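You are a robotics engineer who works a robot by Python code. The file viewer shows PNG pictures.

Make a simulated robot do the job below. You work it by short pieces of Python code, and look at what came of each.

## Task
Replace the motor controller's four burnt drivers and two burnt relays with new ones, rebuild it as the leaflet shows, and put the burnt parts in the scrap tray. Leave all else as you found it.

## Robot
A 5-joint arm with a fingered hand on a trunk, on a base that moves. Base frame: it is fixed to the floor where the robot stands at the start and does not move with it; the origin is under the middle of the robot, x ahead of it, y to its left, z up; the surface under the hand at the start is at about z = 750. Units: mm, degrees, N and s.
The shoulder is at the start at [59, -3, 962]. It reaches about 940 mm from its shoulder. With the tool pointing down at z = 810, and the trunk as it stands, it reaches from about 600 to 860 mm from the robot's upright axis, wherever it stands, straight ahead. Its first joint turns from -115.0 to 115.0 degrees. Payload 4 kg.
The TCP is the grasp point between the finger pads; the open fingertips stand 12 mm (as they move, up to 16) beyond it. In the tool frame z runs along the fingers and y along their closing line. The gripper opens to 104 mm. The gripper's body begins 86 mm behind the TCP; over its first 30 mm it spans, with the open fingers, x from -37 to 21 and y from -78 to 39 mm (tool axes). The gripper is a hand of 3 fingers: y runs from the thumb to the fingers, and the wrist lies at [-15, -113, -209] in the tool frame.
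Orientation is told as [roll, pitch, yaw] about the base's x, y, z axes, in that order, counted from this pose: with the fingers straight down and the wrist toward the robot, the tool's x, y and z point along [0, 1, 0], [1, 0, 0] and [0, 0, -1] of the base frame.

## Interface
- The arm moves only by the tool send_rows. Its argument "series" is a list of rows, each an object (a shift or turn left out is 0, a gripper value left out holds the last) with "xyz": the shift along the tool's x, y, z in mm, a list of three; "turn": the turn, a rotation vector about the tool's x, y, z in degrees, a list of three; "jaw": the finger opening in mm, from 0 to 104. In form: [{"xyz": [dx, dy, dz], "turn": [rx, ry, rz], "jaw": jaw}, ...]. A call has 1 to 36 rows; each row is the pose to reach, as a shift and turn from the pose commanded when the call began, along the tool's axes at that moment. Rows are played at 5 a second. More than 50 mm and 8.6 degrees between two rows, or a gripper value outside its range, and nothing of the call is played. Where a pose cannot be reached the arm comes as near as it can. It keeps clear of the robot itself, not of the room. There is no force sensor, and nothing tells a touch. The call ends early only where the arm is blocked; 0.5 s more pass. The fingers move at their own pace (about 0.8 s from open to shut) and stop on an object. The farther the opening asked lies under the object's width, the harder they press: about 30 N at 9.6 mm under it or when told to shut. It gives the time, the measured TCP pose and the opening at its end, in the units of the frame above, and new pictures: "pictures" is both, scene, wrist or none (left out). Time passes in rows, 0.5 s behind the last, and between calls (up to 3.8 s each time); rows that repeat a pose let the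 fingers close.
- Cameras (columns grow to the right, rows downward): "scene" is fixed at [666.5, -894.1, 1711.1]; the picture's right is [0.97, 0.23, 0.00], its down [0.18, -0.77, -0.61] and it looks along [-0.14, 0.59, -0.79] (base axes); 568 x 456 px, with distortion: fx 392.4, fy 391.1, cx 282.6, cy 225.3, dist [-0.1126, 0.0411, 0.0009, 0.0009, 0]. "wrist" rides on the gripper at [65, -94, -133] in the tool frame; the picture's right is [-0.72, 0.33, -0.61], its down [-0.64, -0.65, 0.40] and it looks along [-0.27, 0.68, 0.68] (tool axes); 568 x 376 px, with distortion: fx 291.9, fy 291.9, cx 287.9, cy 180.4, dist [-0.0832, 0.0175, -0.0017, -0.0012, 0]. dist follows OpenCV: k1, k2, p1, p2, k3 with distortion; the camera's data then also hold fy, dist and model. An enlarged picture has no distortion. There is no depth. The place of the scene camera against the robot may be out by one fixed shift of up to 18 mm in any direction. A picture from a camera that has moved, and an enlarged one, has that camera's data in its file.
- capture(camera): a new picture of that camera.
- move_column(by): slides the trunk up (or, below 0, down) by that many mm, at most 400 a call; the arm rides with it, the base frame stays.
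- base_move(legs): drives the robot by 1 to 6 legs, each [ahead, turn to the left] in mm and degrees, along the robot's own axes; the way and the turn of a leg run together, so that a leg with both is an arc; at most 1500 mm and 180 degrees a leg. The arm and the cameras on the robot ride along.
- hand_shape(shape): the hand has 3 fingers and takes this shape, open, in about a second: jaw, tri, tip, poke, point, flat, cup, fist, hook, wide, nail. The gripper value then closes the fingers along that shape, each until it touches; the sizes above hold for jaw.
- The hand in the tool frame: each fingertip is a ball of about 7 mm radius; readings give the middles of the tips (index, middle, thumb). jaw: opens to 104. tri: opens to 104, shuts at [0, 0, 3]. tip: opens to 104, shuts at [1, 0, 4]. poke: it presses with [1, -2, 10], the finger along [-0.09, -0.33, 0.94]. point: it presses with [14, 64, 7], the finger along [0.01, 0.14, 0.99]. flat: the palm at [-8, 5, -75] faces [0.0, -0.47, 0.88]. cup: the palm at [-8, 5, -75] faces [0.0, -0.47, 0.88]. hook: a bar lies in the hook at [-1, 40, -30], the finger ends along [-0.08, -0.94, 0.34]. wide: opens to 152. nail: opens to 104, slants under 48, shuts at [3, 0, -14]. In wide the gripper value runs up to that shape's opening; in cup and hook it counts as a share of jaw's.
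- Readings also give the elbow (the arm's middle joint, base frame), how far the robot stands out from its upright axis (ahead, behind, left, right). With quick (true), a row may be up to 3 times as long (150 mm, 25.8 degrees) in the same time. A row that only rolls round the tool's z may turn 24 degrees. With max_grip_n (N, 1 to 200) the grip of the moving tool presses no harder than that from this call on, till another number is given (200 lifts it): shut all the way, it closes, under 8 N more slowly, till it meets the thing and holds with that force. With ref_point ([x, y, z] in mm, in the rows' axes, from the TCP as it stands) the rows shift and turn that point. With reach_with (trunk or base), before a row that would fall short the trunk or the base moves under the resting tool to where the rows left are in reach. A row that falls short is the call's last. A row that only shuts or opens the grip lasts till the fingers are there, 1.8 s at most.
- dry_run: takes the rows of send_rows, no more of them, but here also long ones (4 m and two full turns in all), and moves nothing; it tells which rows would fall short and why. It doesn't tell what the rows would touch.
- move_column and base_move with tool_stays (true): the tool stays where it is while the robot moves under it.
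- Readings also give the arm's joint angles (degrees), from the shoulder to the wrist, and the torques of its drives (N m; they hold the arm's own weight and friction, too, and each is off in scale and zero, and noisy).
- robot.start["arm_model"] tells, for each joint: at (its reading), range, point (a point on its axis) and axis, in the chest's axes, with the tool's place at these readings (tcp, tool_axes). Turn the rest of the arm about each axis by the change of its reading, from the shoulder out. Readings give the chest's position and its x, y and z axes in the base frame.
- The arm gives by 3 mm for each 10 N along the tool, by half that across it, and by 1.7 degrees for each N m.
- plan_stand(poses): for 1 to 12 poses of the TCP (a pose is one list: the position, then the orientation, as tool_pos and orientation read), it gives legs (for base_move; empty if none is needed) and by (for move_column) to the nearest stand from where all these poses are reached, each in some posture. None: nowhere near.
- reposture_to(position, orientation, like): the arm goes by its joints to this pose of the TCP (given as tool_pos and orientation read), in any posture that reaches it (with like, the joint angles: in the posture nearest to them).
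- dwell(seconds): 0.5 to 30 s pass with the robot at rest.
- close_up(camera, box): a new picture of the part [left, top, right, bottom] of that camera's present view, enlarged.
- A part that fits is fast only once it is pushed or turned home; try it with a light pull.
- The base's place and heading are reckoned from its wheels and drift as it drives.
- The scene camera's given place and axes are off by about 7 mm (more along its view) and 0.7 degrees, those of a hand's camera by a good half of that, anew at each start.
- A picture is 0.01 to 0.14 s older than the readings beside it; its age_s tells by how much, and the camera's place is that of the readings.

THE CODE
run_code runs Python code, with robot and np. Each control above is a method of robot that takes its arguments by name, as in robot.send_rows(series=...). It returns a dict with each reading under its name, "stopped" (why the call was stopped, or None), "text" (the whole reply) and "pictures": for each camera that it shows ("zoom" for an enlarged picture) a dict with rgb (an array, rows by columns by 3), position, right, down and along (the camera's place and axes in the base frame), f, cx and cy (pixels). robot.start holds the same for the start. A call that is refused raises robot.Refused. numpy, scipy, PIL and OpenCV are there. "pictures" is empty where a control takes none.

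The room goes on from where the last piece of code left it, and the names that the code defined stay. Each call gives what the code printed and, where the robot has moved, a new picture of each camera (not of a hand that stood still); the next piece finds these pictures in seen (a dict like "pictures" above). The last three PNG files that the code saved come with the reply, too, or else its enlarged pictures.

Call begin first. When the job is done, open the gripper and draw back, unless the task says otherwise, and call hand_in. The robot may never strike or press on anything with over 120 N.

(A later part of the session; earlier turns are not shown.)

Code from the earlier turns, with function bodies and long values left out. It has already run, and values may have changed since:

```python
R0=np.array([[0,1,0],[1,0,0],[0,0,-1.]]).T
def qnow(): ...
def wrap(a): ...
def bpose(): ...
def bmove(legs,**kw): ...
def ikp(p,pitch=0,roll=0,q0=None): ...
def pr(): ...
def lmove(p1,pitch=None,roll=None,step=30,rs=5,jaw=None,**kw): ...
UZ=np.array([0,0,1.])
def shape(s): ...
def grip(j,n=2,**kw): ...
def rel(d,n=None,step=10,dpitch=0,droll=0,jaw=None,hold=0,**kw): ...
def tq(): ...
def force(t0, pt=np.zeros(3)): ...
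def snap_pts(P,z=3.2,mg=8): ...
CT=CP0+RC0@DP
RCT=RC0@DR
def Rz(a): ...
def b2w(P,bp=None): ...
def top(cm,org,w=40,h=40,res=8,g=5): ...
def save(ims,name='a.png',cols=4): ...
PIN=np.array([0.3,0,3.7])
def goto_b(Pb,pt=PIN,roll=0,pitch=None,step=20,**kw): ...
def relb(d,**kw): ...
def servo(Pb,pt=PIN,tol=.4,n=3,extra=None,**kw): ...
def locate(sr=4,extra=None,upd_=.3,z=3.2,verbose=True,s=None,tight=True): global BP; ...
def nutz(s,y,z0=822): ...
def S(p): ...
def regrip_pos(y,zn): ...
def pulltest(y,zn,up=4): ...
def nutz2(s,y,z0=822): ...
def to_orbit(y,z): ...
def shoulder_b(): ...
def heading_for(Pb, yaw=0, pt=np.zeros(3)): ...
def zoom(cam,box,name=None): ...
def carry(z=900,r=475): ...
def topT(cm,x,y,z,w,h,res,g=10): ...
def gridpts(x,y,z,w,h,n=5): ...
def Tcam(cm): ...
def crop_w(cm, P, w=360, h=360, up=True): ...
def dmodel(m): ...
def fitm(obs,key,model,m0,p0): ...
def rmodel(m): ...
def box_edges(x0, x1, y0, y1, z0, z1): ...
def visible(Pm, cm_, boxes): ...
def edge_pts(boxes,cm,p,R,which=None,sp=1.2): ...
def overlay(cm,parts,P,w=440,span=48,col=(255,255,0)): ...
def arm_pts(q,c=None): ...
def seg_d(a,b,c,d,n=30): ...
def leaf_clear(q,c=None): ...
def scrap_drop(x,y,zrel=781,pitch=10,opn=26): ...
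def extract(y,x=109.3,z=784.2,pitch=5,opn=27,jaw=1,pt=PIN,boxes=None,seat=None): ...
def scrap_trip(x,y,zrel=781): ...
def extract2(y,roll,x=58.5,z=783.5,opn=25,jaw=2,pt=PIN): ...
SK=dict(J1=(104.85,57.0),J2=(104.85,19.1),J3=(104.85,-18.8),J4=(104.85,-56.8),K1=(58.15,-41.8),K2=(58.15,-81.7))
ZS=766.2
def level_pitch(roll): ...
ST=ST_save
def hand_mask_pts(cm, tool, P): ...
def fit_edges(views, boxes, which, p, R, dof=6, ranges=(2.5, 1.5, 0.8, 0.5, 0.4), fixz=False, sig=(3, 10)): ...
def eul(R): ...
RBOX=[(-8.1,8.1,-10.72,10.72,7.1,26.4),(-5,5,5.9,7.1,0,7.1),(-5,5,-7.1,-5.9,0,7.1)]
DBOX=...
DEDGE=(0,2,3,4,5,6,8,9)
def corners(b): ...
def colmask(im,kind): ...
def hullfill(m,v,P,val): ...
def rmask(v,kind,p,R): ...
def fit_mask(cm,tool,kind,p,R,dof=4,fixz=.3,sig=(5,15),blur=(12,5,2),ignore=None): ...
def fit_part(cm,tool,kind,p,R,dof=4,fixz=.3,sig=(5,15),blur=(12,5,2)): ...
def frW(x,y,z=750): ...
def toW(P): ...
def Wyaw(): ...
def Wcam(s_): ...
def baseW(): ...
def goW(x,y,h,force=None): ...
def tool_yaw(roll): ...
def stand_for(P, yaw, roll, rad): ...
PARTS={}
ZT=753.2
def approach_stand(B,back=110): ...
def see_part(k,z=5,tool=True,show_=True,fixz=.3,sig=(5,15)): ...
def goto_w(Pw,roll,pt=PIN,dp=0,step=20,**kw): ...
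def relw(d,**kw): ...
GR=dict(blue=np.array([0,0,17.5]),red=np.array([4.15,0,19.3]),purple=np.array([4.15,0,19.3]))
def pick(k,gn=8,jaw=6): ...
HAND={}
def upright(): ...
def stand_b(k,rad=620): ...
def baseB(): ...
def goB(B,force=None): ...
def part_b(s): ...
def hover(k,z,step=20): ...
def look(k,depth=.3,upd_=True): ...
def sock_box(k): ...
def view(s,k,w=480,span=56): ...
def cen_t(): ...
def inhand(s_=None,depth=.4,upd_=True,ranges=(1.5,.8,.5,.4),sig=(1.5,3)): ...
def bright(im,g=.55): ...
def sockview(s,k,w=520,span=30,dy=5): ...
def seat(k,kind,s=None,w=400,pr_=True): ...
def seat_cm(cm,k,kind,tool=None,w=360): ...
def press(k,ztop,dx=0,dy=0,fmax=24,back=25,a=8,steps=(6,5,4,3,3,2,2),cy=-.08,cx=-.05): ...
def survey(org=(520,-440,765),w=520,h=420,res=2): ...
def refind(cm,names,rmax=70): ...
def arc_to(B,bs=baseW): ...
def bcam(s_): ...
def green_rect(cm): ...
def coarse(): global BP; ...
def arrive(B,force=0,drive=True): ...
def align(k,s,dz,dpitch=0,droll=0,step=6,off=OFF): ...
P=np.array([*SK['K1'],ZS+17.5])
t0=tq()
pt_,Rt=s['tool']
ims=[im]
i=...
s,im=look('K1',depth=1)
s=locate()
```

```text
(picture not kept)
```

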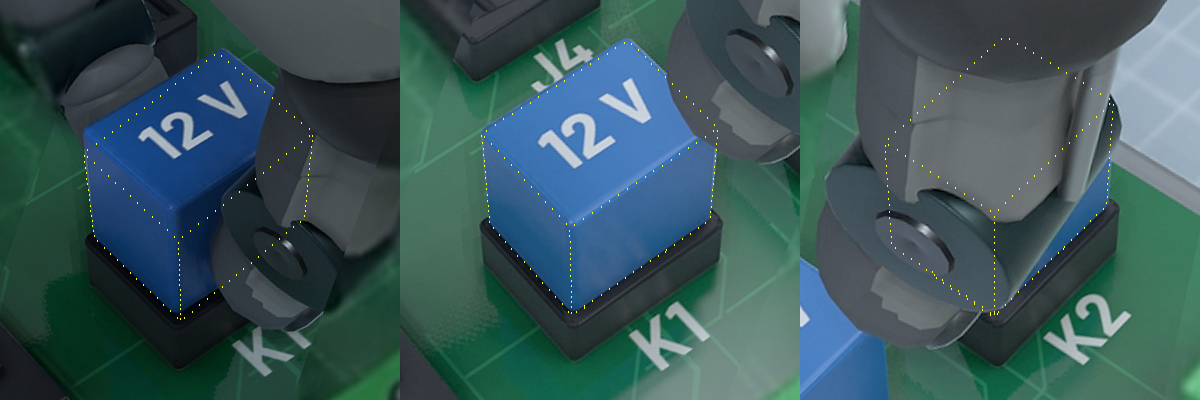

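```python
PARTS.pop('R2',None)
rel([0,0,40],step=20);carry(930);b=bpose();print(PIN,ST['chest position'])
for roll in (0,-15,-24,24,30):
    for rad in (700,760,800,840):
        q,ok=ikp(np.r_[b[:2],0]+Rz(b[2])@np.array([rad,0,775]),level_pitch(roll)+5,roll);print(roll,round(tool_yaw(roll),1),round(level_pitch(roll),1),rad,ok,np.round(q))
print(stand_for(PARTS['purA'][1],PARTS['purA'][2],24,800))
```

```text
[0.3 0.  3.7] [33.7, 494.9, 1111.0]
0 0.0 0.0 700 True [ 2. 58. 87.  3.  0.]
0 0.0 0.0 760 True [ 1. 66. 69. 13.  0.]
0 0.0 0.0 800 True [ 1. 73. 54. 21.  0.]
0 0.0 0.0 840 True [ 1. 86. 27. 35.  0.]
-15 11.9 -1.0 700 True [  1.  58.  87.   2. -15.]
-15 11.9 -1.0 760 True [  1.  65.  70.  12. -15.]
-15 11.9 -1.0 800 True [  1.  73.  54.  20. -15.]
-15 11.9 -1.0 840 True [  1.  85.  28.  33. -15.]
-24 19.0 -2.5 700 True [  0.  57.  89.  -0. -24.]
-24 19.0 -2.5 760 True [  0.  65.  71.   9. -24.]
-24 19.0 -2.5 800 True [  0.  72.  57.  17. -24.]
-24 19.0 -2.5 840 True [  0.  83.  34.  29. -24.]
24 -18.9 -2.5 700 True [ 3. 57. 91. -2. 24.]
24 -18.9 -2.5 760 True [ 3. 64. 74.  7. 24.]
24 -18.9 -2.5 800 True [ 2. 71. 60. 14. 24.]
24 -18.9 -2.5 840 True [ 2. 80. 41. 25. 24.]
30 -23.5 -4.0 700 True [ 3. 57. 93. -6. 30.]
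30 -23.5 -4.0 760 True [ 3. 64. 76.  4. 30.]
30 -23.5 -4.0 800 True [ 3. 70. 63. 11. 30.]
30 -23.5 -4.0 840 True [ 2. 78. 45. 21. 30.]
[-55.2 -69.7 -29.1]
at 1345 s; pictures: scene, wrist
```

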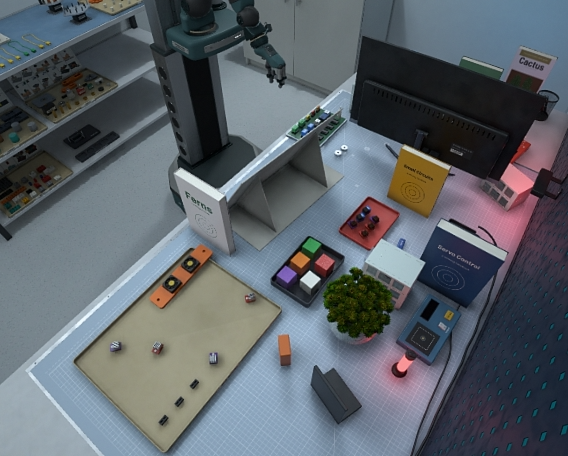

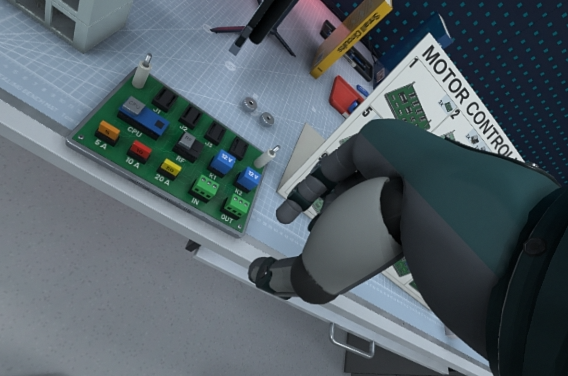

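```python
PARTS['redA']=('red',np.array([622.,-250,753.2]),50.)
B=stand_for(PARTS['purA'][1],PARTS['purA'][2],24,800);h=np.radians(B[2]);carry(1000)
goW(B[0]-120*np.cos(h),B[1]-120*np.sin(h)+10,B[2],force=0)
b=bpose();lmove(np.r_[b[:2],0]+Rz(b[2]-8)@np.array([600,0,1010]),0,0);lmove(np.r_[b[:2],0]+Rz(b[2]-8)@np.array([720,0,930]),0,0)
cm,im=survey(org=(500,-360,765),w=620,h=460,res=1.7);save([im])
```

```text
base W [-153.4    2.7  -29.2]
at 1358 s; pictures: scene, wrist, t.png, a.png
```

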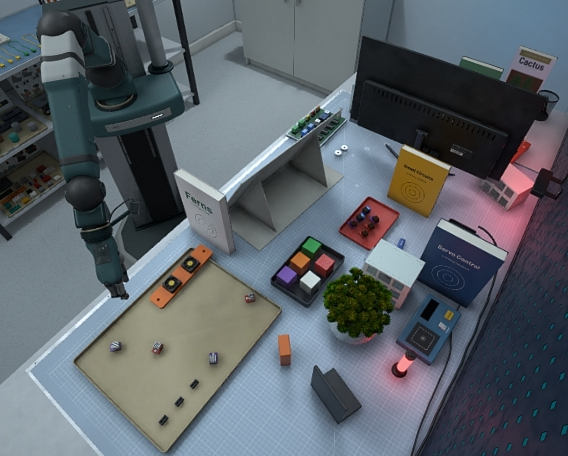

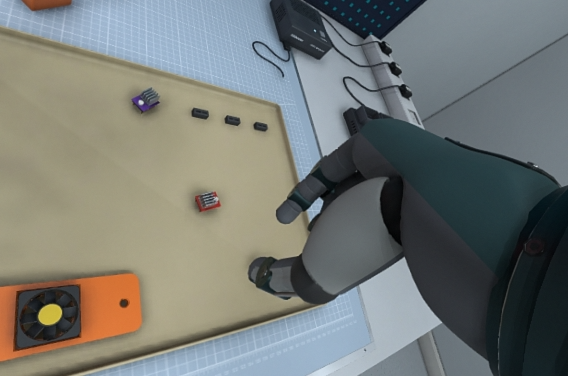

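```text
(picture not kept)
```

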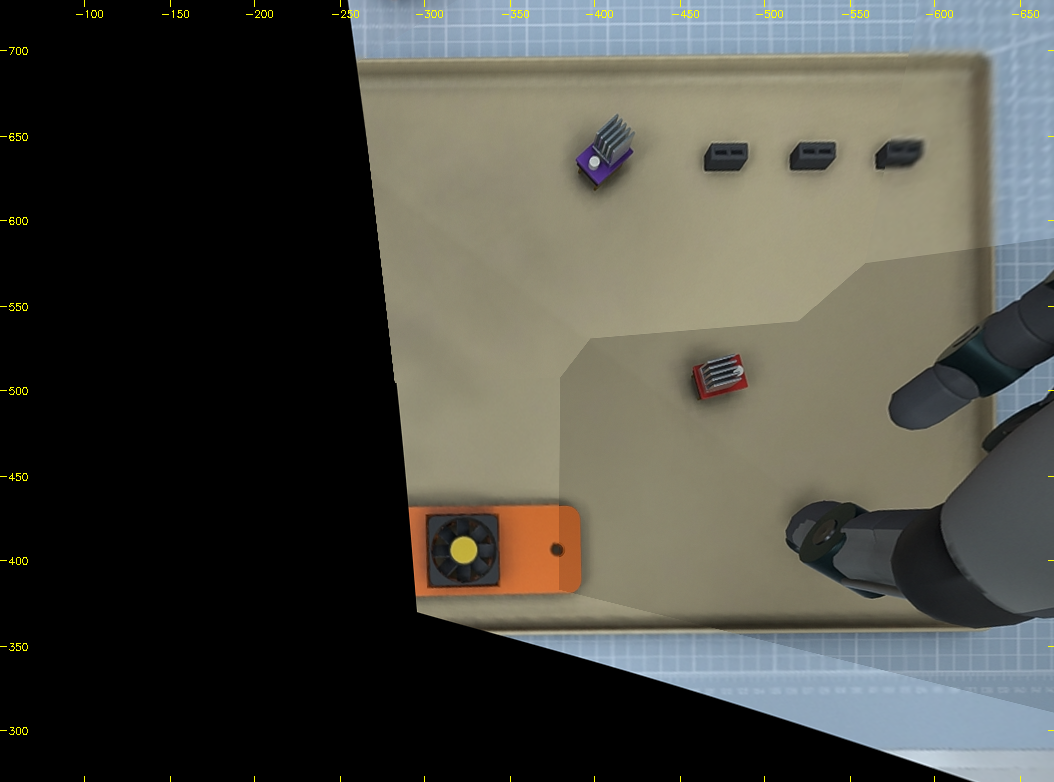

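```python
refind(cm,['purA','redB']);v=see_part('purA',show_=False,fixz=.05);v=see_part('purA',show_=False,fixz=.05)
B=stand_for(PARTS['purA'][1],PARTS['purA'][2],24,790);print(B);arc_to(B)
p=np.r_[PARTS['purA'][1][:2],ZT]+Rz(PARTS['purA'][2])@GR['purple']
goto_w(p+[0,0,100],24,dp=5,jaw=32);goto_w(p+[0,0,45],24,dp=5)
v=see_part('purA',fixz=.05,sig=(6,8));print('yaw off',wrap(eul(v['tool'][1]@R0.T)[2]-eul(v['R'])[2]),ST['gripper_width'],ST['orientation'],qnow())
```

```text
{'purA': [-24.0, 30.0], 'redB': [-20.0, 27.0]}
purA [639.05, -405.95, 753.22] -47.32 (0.87, (562, 0.96), [-0.49, 0.2, 0.02])
purA [639.02, -405.93, 753.22] -47.28 (0.88, (564, 0.94), [-0.51, 0.22, 0.02])
[-70.3 -56.8 -28.3]
base [-64.5 -58.3 -27.8] wanted [-70.3 -56.8 -28.3]
purA [639.94, -405.03, 753.21] -47.48 (0.89, (452, 0.91), [-0.02, 0.21, 0.01])
yaw off -0.21000000000000796 33.4 [13.3, 4.8, -67.0] [ 0.9 63.6 66.1 15.7 24.1]
at 1363 s; pictures: scene, wrist, t.png, a.png
```

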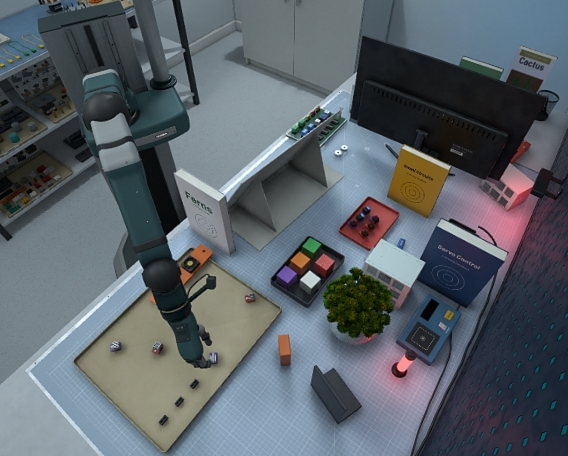

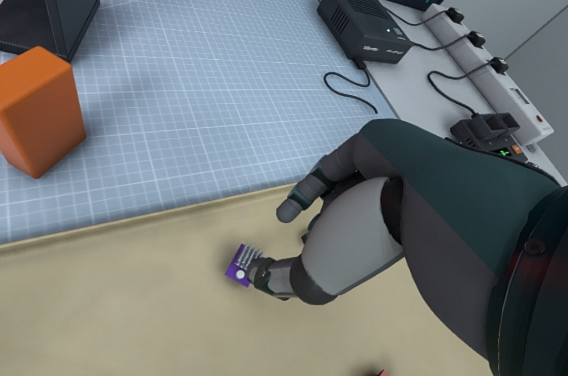

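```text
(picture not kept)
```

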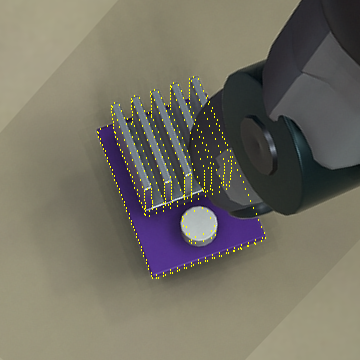

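```python
def see_e(k,ranges=(2,1.2,.8,.5,.4),sig=(1.5,2.5),w=400):
    kind,p,a=PARTS[k];s_=snap_pts(np.array([frW(p[0],p[1],ZT+12)]),z=6,mg=25);cm=Wcam(s_)
    C=np.stack([cm['right'],cm['down'],cm['along']],1);Rt=C@RCT.T;tl=(cm['position']-Rt@CT,Rt,s_['tips'])
    bx,wh=(RBOX,(0,)) if kind=='blue' else (DBOX,DEDGE)
    p,R,q_=fit_edges([(cm,tl)],bx,wh,[p[0],p[1],ZT],Rz(a),4,ranges=ranges,fixz=.05,sig=sig)
    if q_[1]>.7: PARTS[k]=(kind,p,eul(R)[2])
    e=p+R@GR[kind]-(tl[0]+tl[1]@PIN);print(k,np.round(p,2).tolist(),eul(R)[2],q_,'e',np.round(e,2).tolist(),'yaw off %.1f'%wrap(eul(Rt@R0.T)[2]-eul(R)[2]))
    return dict(s=s_,cm=cm,tool=tl,p=p,R=R,q=q_,e=e,im=bright(overlay(cm,[(bx,p,R)],p+UZ*12,w=w,span=56)[0],.8))
def descend(k,dz=0.5):
    ims=[]
    for h in (18,dz):
        v=see_e(k);assert v['q'][1]>.7;t0=tq();relw(v['e']+UZ*h,step=6,hold=1);print('  F',force(t0,PIN));ims.append(v['im'])
    v=see_e(k);ims.append(v['im']);save(ims);return v
v=descend('purA')
```

```text
purA [639.93, -405.05, 753.21] -47.47 (440, 0.9) e [1.05, 1.37, -45.4] yaw off -0.2
  F [0.  0.4 0. ]
purA [638.99, -405.09, 753.2] -47.5 (450, 0.89) e [0.25, 0.13, -17.53] yaw off -0.3
  F [ 0.  -0.1 -0.2]
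purA [639.41, -405.45, 753.19] -47.41 (495, 0.89) e [-0.21, 0.34, -1.26] yaw off -0.3
at 1365 s; pictures: scene, wrist, t.png, a.png
```

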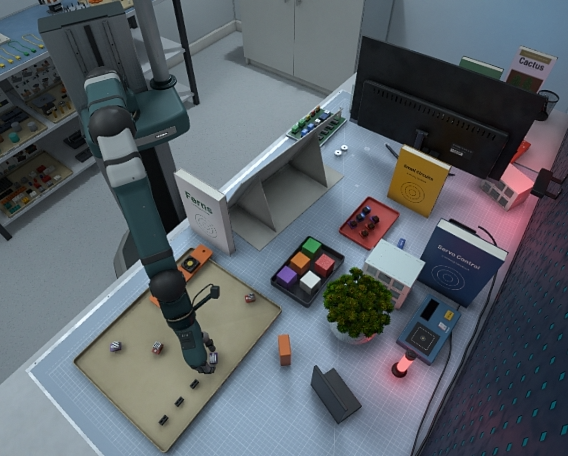

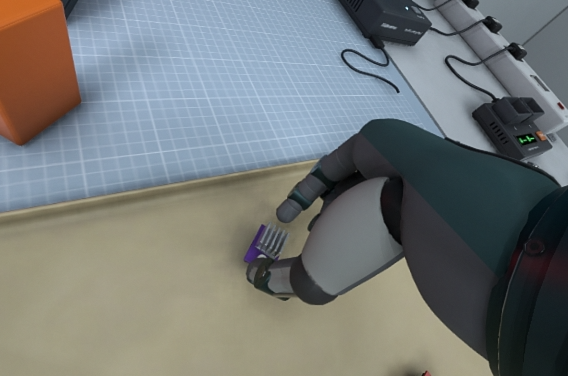

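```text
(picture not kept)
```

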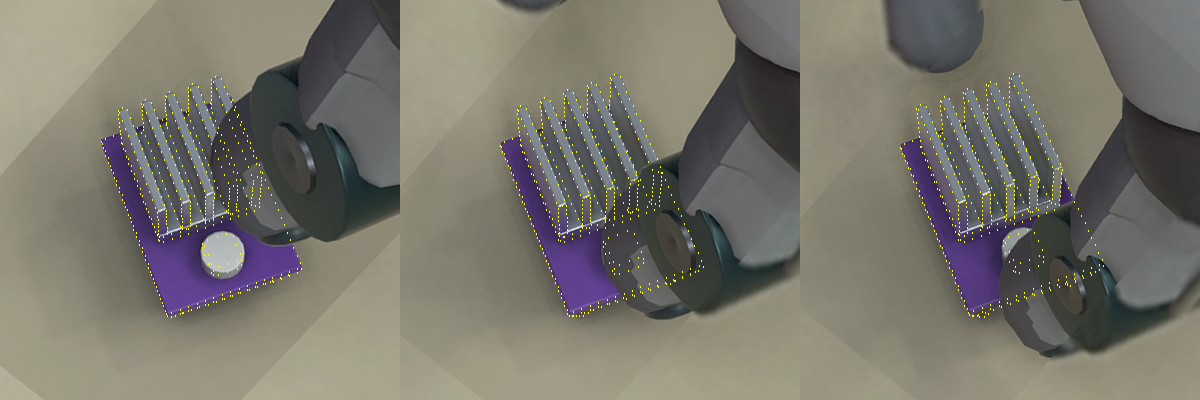

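```python
def close_lift(k,gn=8,jaw=6):
    kind=PARTS[k][0];t0=tq();grip(jaw,8,max_grip_n=gn);print('  w',ST['gripper_width'],ST['fingertips'][0],ST['fingertips'][2],force(t0,PIN))
    v=see_e(k,sig=(2,4));pt_,Rt=v['tool'][:2];HAND.update(kind=kind,name=k,p=Rt.T@(v['p']-pt_),R=Rt.T@v['R'])
    rel([0,0,30],step=6);im=inhand(depth=.5,ranges=(1.2,.8,.5,.4));save([v['im'],im]);print(np.round(upright(),1))
rel([0,0,-.5]);close_lift('purA')
```

```text
w 14.4 [1.1, 11.6, 4.2] [0.0, -14.1, 3.1] [-0.6 -0.1  0.1]
purA [639.44, -406.47, 753.21] -46.73 (310, 0.81) e [-0.36, -0.14, -0.71] yaw off -1.0
  in hand: shift [-0.05, 0.44, 0.22] turn [ 1.2 -0.8  0.3] (299, 0.9) w 14.4 cen [-0.12, -0.43, 4.09] mid [0.55, -1.25, 3.65]
[  3.5  22.4 -16.4  29.6]
at 1370 s; pictures: scene, wrist, t.png, a.png
```

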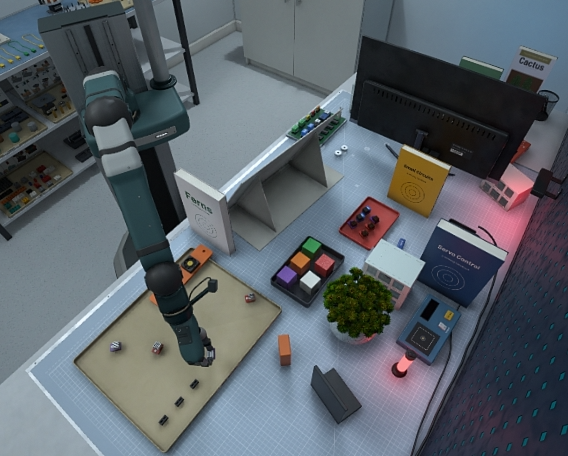

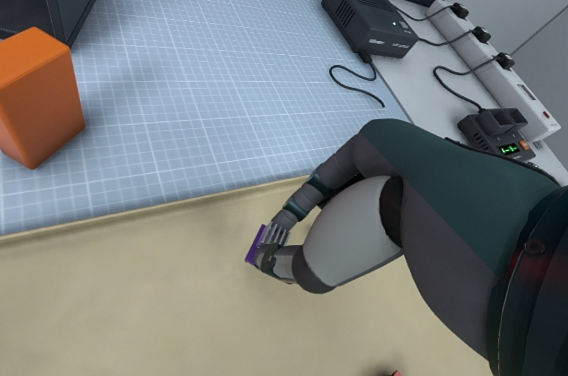

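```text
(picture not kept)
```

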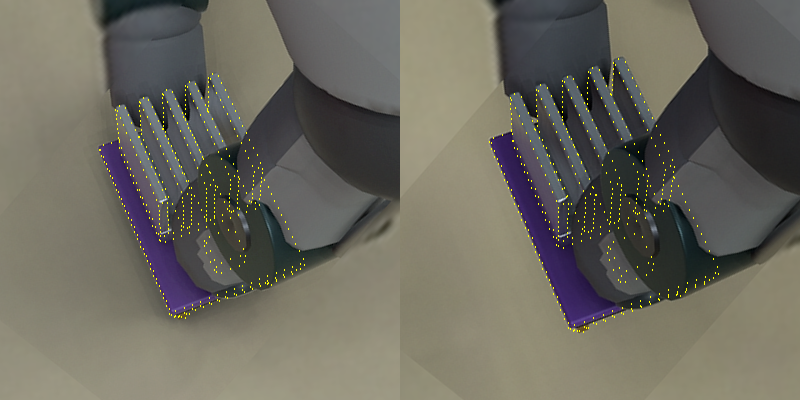

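```python
PARTS.pop('purA');rel([0,0,60],step=15);b=bpose();a_,r_=pr()
lmove(np.r_[b[:2],0]+Rz(b[2]-4)@np.array([640,0,960]),a_,r_,step=25);bmove([[-150,0]]);carry(1000);im=inhand(depth=.5);print(np.round(upright(),1),stand_b('J1'))
s=arrive(stand_b('J1'));save([im])
```

```text
in hand: shift [0.01, 0.27, 0.03] turn [ 0.3 -0.  -0.6] (297, 0.84) w 13.6 cen [0.01, -0.43, 4.09] mid [0.55, -1.05, 3.6]
[  3.6  21.9 -16.6  29.4] [-480.8 -148.5   16.6]
base b [-468.4 -147.1   15.8] wanted [-480.8 -148.5   16.6]
coarse [20. -1.] [137. 209.]
loc n=15/15 med 0.22 tool_b [-7.97, -9.71, 899.97] rpy [0.04, 12.22, 14.57] BP_T [414.2 505.1] 3.82
base b [-487.2 -152.1   16.6]
at 1388 s; pictures: scene, wrist, t.png, a.png
```

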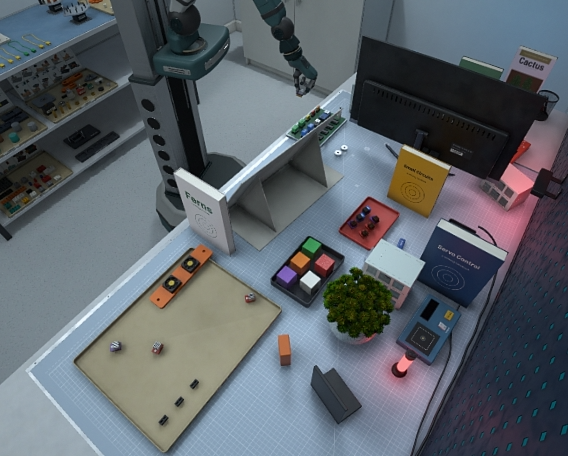

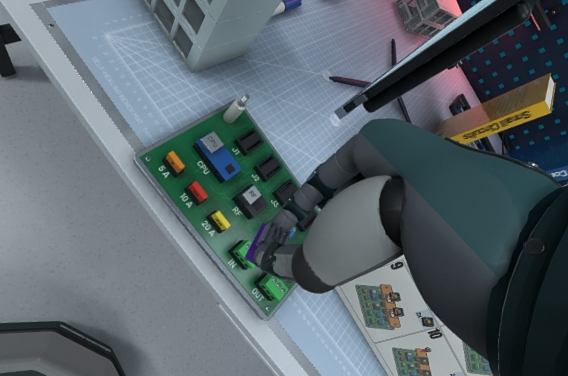

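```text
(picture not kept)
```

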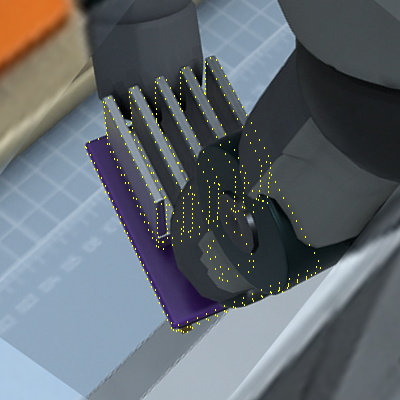

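```python
hover('J1',850);s=locate(upd_=.7);t0=tq();hover('J1',815);hover('J1',790,step=10);s,im=look('J1',depth=.5);save([im,view(s,'J1',w=400)])
```

```text
loc n=8/8 med 0.27 tool_b [108.45, 54.21, 874.11] rpy [12.09, 4.92, -0.78] BP_T [413.3 505. ] 3.81
  in hand: shift [0.13, 0.32, 0.66] turn [1.4 0.4 1.3] (256, 0.83) w 15.1 cen [0.09, -0.23, 3.44] mid [0.6, -0.6, 3.05]
  part-socket [-0.07, -0.1, 25.23] rpy [1.2 0.7 1.5] n 8
at 1391 s; pictures: scene, wrist, t.png, a.png
```

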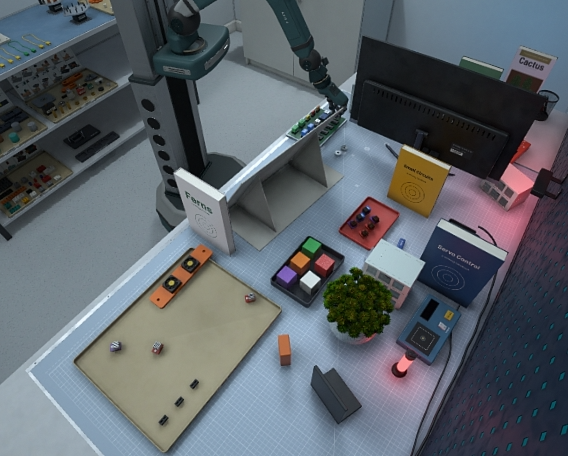

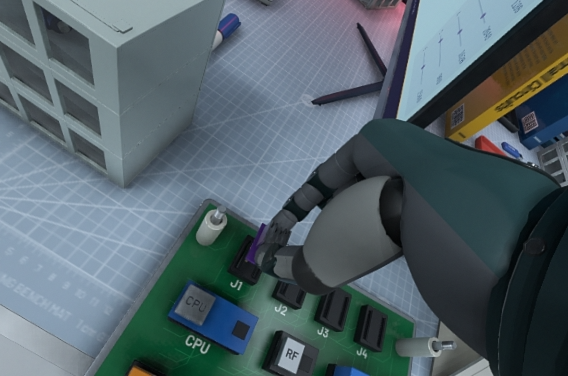

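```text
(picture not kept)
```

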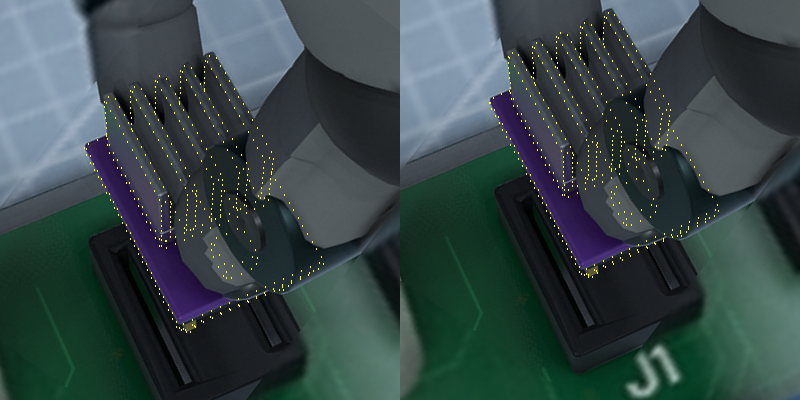

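```python
Z3=np.zeros(3)
t0=tq();align('J1',s,11,dpitch=-.5,droll=-1,off=Z3);print(force(t0,PIN));s,im=look('J1',depth=.3)
align('J1',s,9,off=Z3);s,im=look('J1',depth=.3)
def sockview(s,k,w=520,span=None,dy=5):
    J=k[0]=='J';span=span or (40 if J else 30)
    P=np.array([SK[k][0]-(4 if J else 2),SK[k][1]+dy,773.]);z_=snap_pts(np.array([b2w(P)]),z=6,mg=25);cm=dict(s['cb'],rgb=z_['rgb'])
    p,R=part_b(s);im,v=overlay(cm,[(RBOX if HAND['kind']=='blue' else DBOX,p,R)],P,w=w,span=span);return [bright(v['rgb']),bright(im)]
save([im]+sockview(s,'J1',w=400))
```

```text
[ 1.   0.5 -1.8]
  in hand: shift [-0.02, 0.09, 0.17] turn [ 0.3 -0.1  0.4] (251, 0.77) w 15.1 cen [0.12, -0.3, 3.28] mid [0.6, -0.6, 3.05]
  part-socket [0.16, -0.6, 11.67] rpy [ 1.1 -0.4  3. ] n 8
  in hand: shift [-0.24, 0.25, 0.15] turn [ 0.5  0.5 -0.2] (249, 0.81) w 15.1 cen [0.19, -0.4, 3.18] mid [0.6, -0.6, 3.05]
  part-socket [-0.04, -0.27, 9.04] rpy [1.6 0.1 2.9] n 8
at 1393 s; pictures: scene, wrist, t.png, a.png
```

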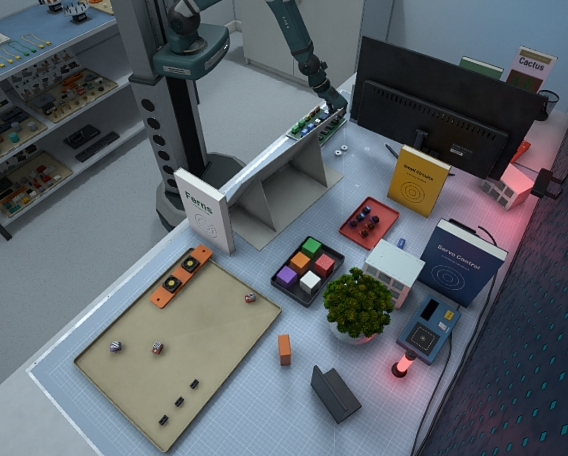

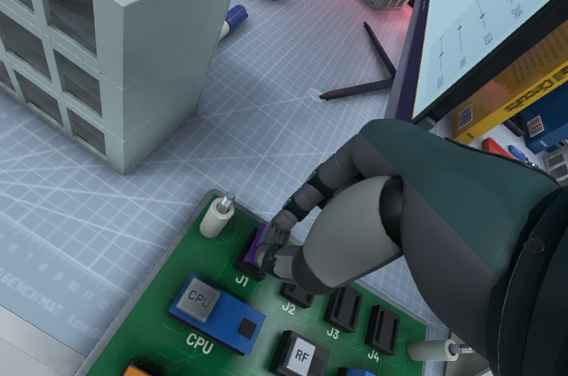

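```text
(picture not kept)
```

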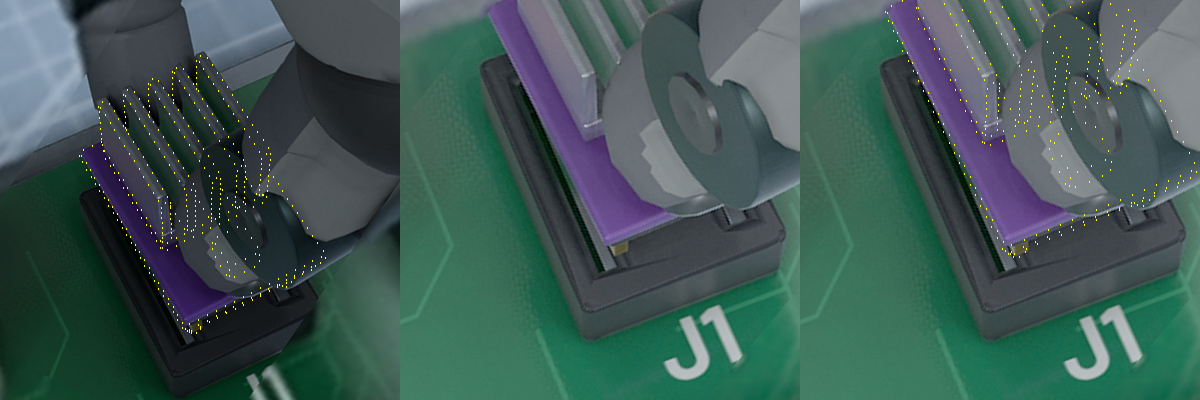

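```python
align('J1',s,9,droll=1.5,off=Z3);s,im=look('J1',depth=.3)
p,R=part_b(s);e=np.array([*SK['J1'],0])-p;e[2]=-2
t0=tq();relb(e,hold=1);print(force(t0,PIN))
for i in range(3):
    rel([0,0,-2]);F=force(t0,PIN);print(F,ST['tool_pos'][2],ST['gripper_width'])
    if F[2]<-6:break
s,im=look('J1',depth=.6);save([im]+sockview(s,'J1',w=400))
```

```text
in hand: shift [-0.06, 0.02, 0.13] turn [-0.1  0.   0. ] (254, 0.76) w 15.1 cen [0.24, -0.46, 3.06] mid [0.6, -0.6, 3.05]
  part-socket [-0.22, 0.63, 9.37] rpy [2.3 0.5 1.7] n 8
[-0.5 -1.1  1.2]
[-0.6 -0.4 -1.9] 795.1 15.0
[ 0.6  0.  -3.9] 794.4 15.0
[ 1.   0.5 -6. ] 793.2 15.1
  in hand: shift [-0.14, 1.05, 1.09] turn [ 2.1 -1.1 -0.9] (250, 0.74) w 15.1 cen [0.68, -1.09, 2.02] mid [0.25, -0.3, 2.55]
  part-socket [-0.2, 0.52, 5.98] rpy [ 4.5 -0.6  0.8] n 8
at 1396 s; pictures: scene, wrist, t.png, a.png
```

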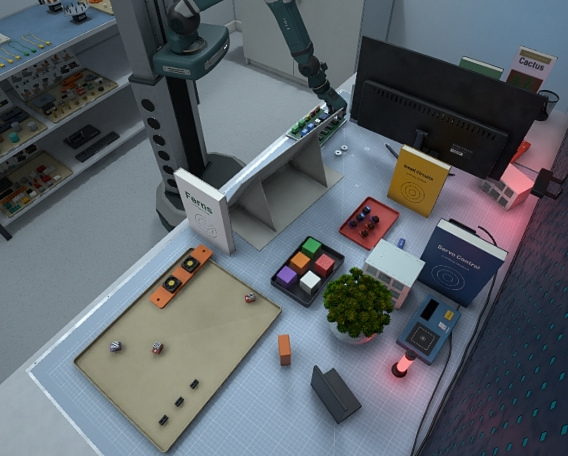

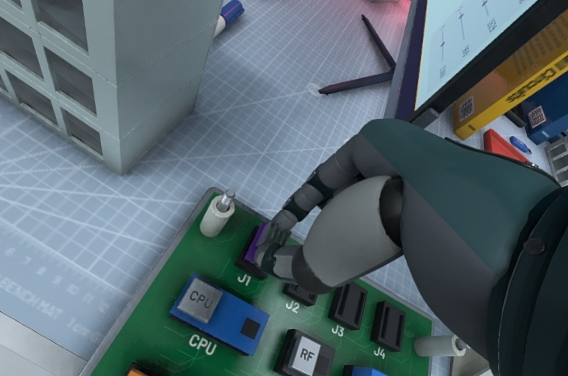

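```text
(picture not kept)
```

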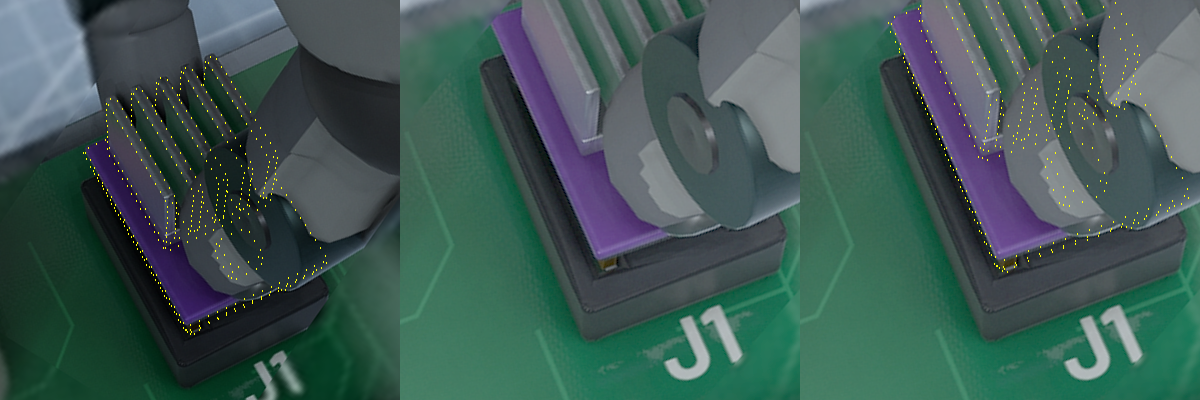

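```python
relb([0,1.2,-1]);print(force(t0,PIN))
for i in range(2):
    rel([0,0,-2]);F=force(t0,PIN);print(F,ST['tool_pos'][2],ST['gripper_width'])
    if F[2]<-12:break
s,im=look('J1',depth=.6);save([im]+sockview(s,'J1',w=400))
```

```text
[-0.5  1.7 -5.4]
[ 0.6  1.2 -8.5] 790.4 15.2
[ 0.2  0.6 -6.9] 789.1 15.2
  in hand: shift [0.52, -0.5, -0.77] turn [-0.6  0.1 -0.8] (267, 0.8) w 15.2 cen [0.26, -0.45, 2.69] mid [0.2, -1.1, 2.7]
  part-socket [0.67, 0.6, 1.12] rpy [ 3.9 -0.4 -0. ] n 8
at 1397 s; pictures: scene, wrist, t.png, a.png
```

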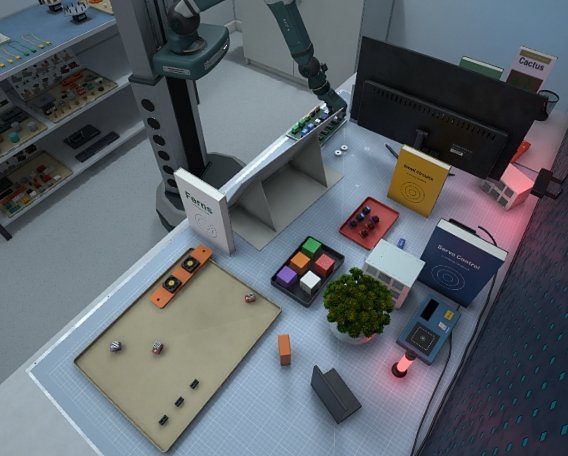

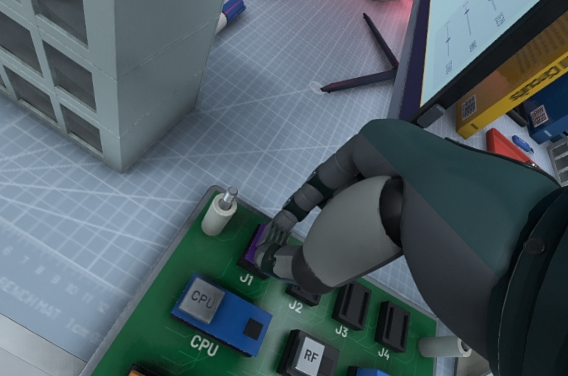

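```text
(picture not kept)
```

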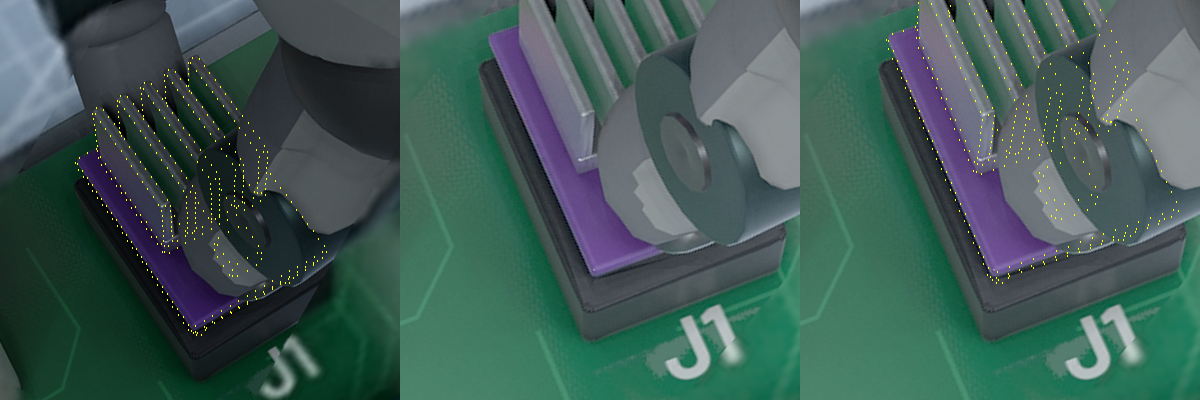

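```python
for i in range(5):
    relb([0,.2,-2]);F=force(t0,PIN);print(F,ST['tool_pos'][2],ST['gripper_width'])
    if F[2]<-12.5:break
rel([0,0,5]);print(force(t0,PIN));grip(26,3);rel([0,0,25],step=8);relb([-45,0,35],step=15);s=locate();save([seat('J1','purple',s)])
```

```text
[  1.5   3.6 -10.4] 788.6 15.2
[  0.6   2.9 -13. ] 788.5 15.2
[-2.4  2.2 -2.2]
loc n=12/12 med 0.39 tool_b [65.19, 55.94, 846.62] rpy [12.18, 5.08, 0.53] BP_T [414.5 505.8] 3.77
J1 seat [0.71, 0.3, 0.1] along view -> [0.12, 0.45, 1.16] [ 1.2 -0.8  0.2] (552, 0.83)
at 1403 s; pictures: scene, wrist, t.png, a.png
```

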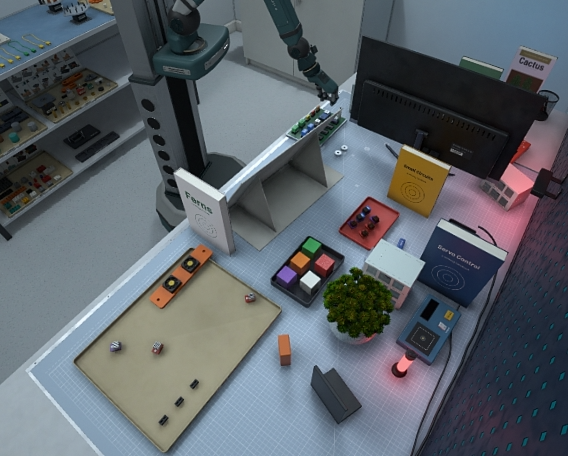

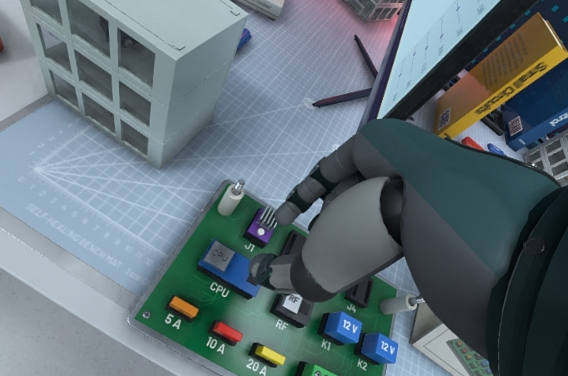

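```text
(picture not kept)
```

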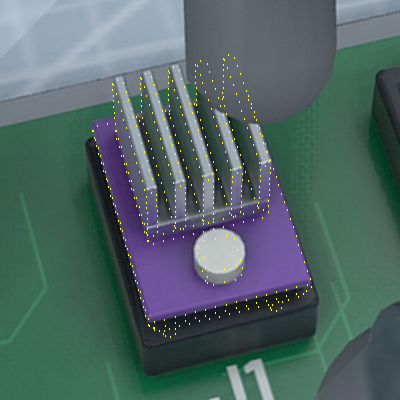

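```python
shape('point');press('J1',ZS+23.3+.7,dx=2.5,dy=0,fmax=26,steps=(6,5,4,3,3,2),cx=-.03)
relb([-25,0,10]);s=locate();save([seat('J1','purple',s)])
```

```text
press 6 [ 2.4  1.9 -7.4] ball [-1.7 -2.1 -3.3] [13.0, 61.5, -0.3]
  press 11 [  4.3   4.  -14. ] ball [-2.2  0.1 -2.5] [13.7, 62.0, 0.6]
  press 15 [  4.4   3.8 -16.4] ball [-0.7 -1.6 -2.7] [13.4, 62.7, -0.6]
  press 18 [  5.4   4.8 -21.1] ball [-2.3 -1.  -3.6] [13.9, 64.3, -0.3]
  press 21 [  6.2   5.8 -26.1] ball [-1.9 -3.1 -2.9] [13.9, 64.6, -0.6]
loc n=15/15 med 0.43 tool_b [26.06, 24.82, 839.88] rpy [0.03, 7.66, 17.55] BP_T [414.2 505.6] 3.81
J1 seat [0.32, 0.04, 2.81] along view -> [0.0, 0.06, 3.21] [-0.2 -4.8 -0.2] (424, 0.96)
at 1414 s; pictures: scene, wrist, t.png, a.png
```

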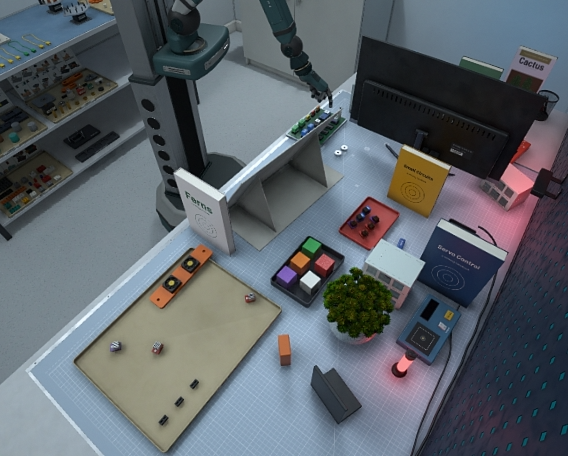

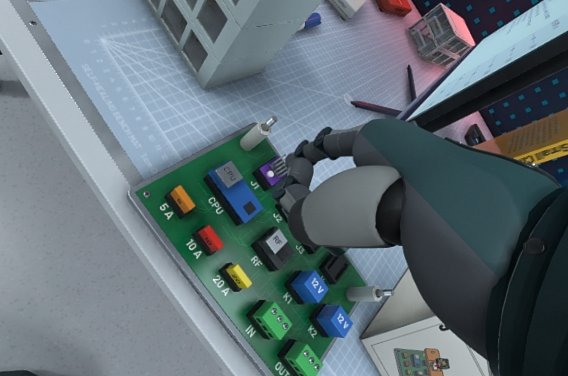

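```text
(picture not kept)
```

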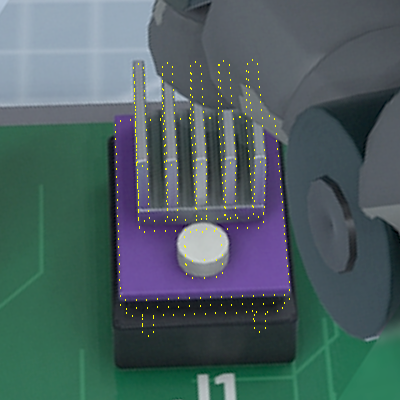

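```python
def seatview(k,s=None):
    P=np.array([*SK[k],ZS]);s=s or locate(verbose=False);z_=snap_pts(np.array([b2w(P+UZ*12)]),z=6,mg=25);return dict(s['cb'],rgb=z_['rgb']),(*s['tool'],z_['tips'])
V1=seatview('J1',s)
goto_b([30,25,865],Z3,roll=0,pitch=8);goto_b([75,-60,865],Z3,roll=0,pitch=8);s=locate();V2=seatview('J1',s)
P=np.array([*SK['J1'],ZS])
p,R,q_=fit_edges([V1,V2],DBOX,DEDGE,P,np.eye(3),6,ranges=(1.5,1,.8,.5,.4),sig=(1.5,3));print(p-P,eul(R),q_)
ims=[]
for V in (V1,V2):
    im,v=overlay(V[0],[(DBOX,p,R)],P+UZ*12,w=500,span=46);ims+=[bright(v['rgb'],.7),bright(im,.7)]
save(ims,cols=2)
```

```text
loc n=19/19 med 0.42 tool_b [74.47, -59.96, 864.92] rpy [0.14, 7.89, 6.68] BP_T [414.3 505.1] 3.82
[0.6 0.  0.4] [-0.  -0.8 -0.2] (968, 0.92)
at 1416 s; pictures: scene, wrist, t.png, a.png
```

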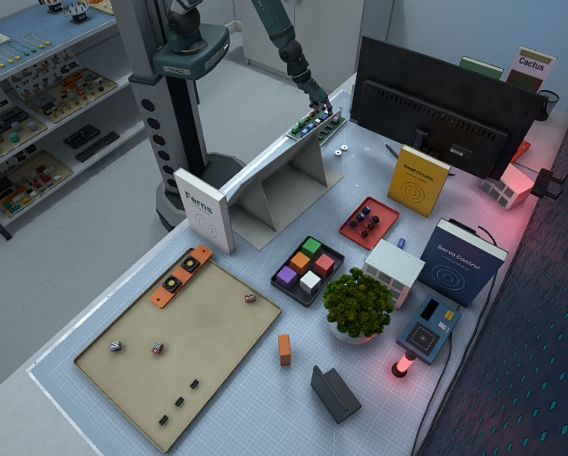

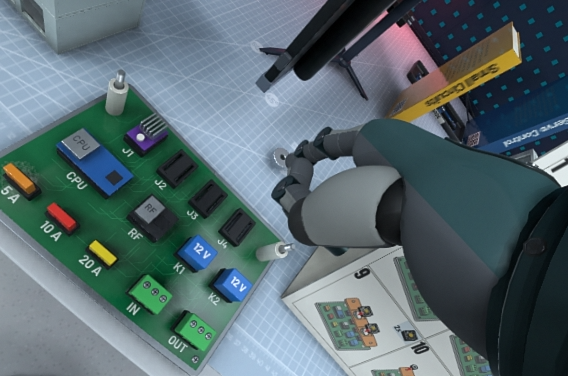

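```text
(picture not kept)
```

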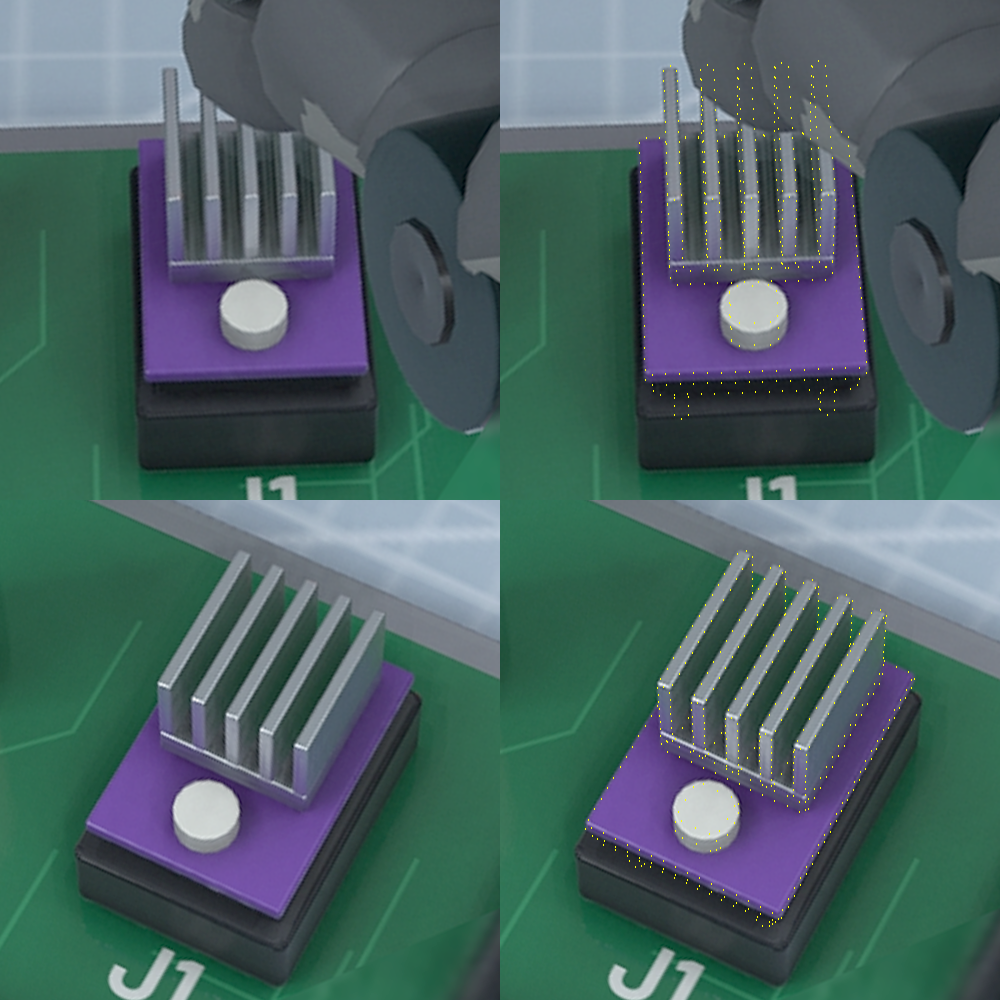

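```python
relb([-40,30,40],step=20);shape('tip');grip(32,1);carry(950)
goW(-260,-450,-85,force=0);b=bpose();lmove(np.r_[b[:2],0]+Rz(b[2])@np.array([520,0,1000]),0,0);print(stand_for(PARTS['purB'][1],PARTS['purB'][2],-24,620))
s_=snap_pts(np.array([frW(-100,-1000,0)]),z=1.2);cm=Wcam(s_);save([top(cm,np.array([-100,-950,0.]),1400,1200,.6,g=100)])
```

```text
base W [-228.4 -471.7  -82.6]
[-123.3 -846.6   30.1]
at 1433 s; pictures: scene, wrist, t.png, a.png
```

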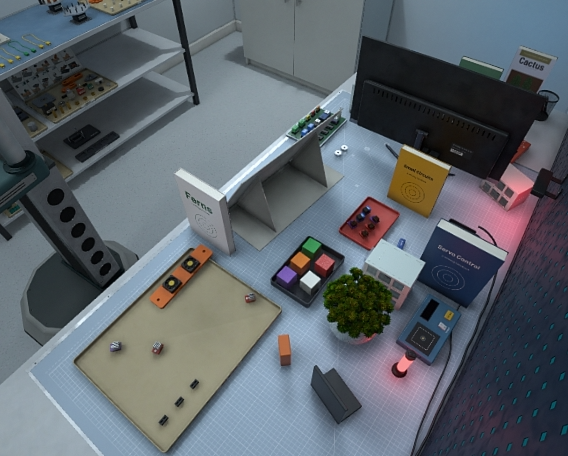

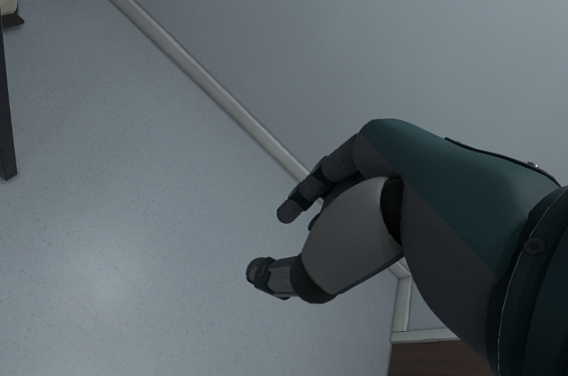

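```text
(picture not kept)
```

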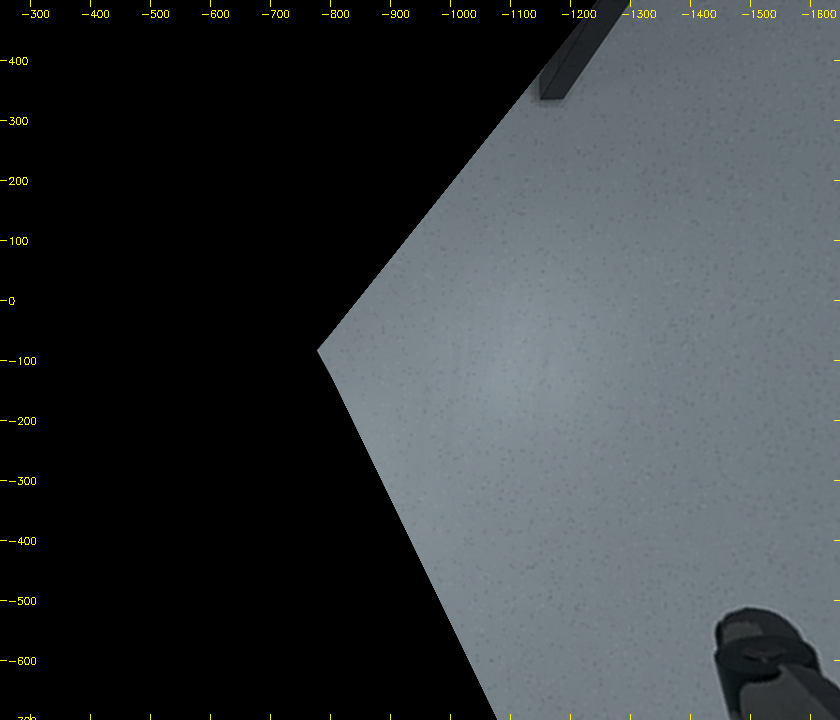

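```python
carry(950);B=stand_for(PARTS['purB'][1],PARTS['purB'][2],-12,670);h=np.radians(B[2]);print(B)
goW(B[0]-120*np.cos(h),B[1]-120*np.sin(h),B[2],force=0)
b=bpose();lmove(np.r_[b[:2],0]+Rz(b[2]-4)@np.array([720,0,890]),0,0)
cm,im=survey(org=(500,-400,765),w=620,h=460,res=1.5);save([im]);refind(cm,['purB','redB'])
```

```text
[ -98.7 -968.4   39.5]
base W [ -185.2 -1054.     39.6]
{'purB': [44.0, -25.0], 'redB': [44.0, -26.0]}
at 1445 s; pictures: scene, wrist, t.png, a.png
```

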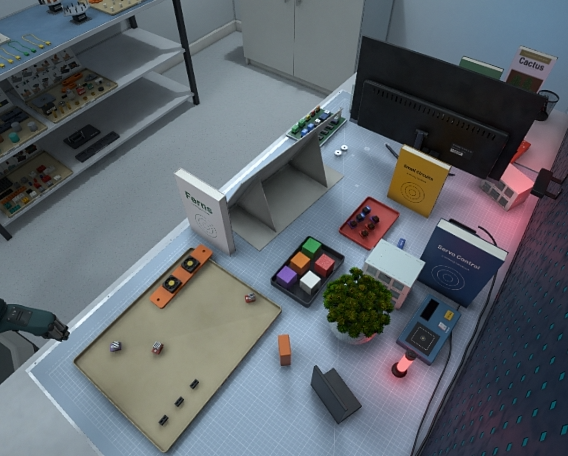

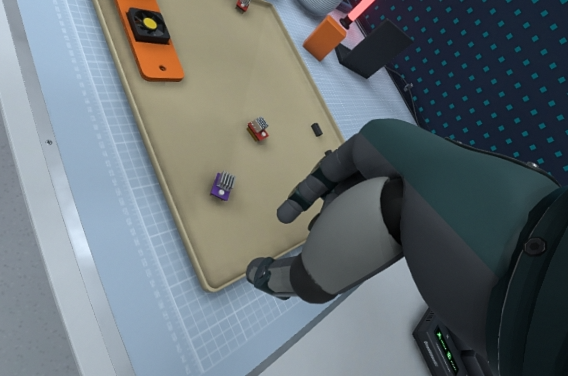

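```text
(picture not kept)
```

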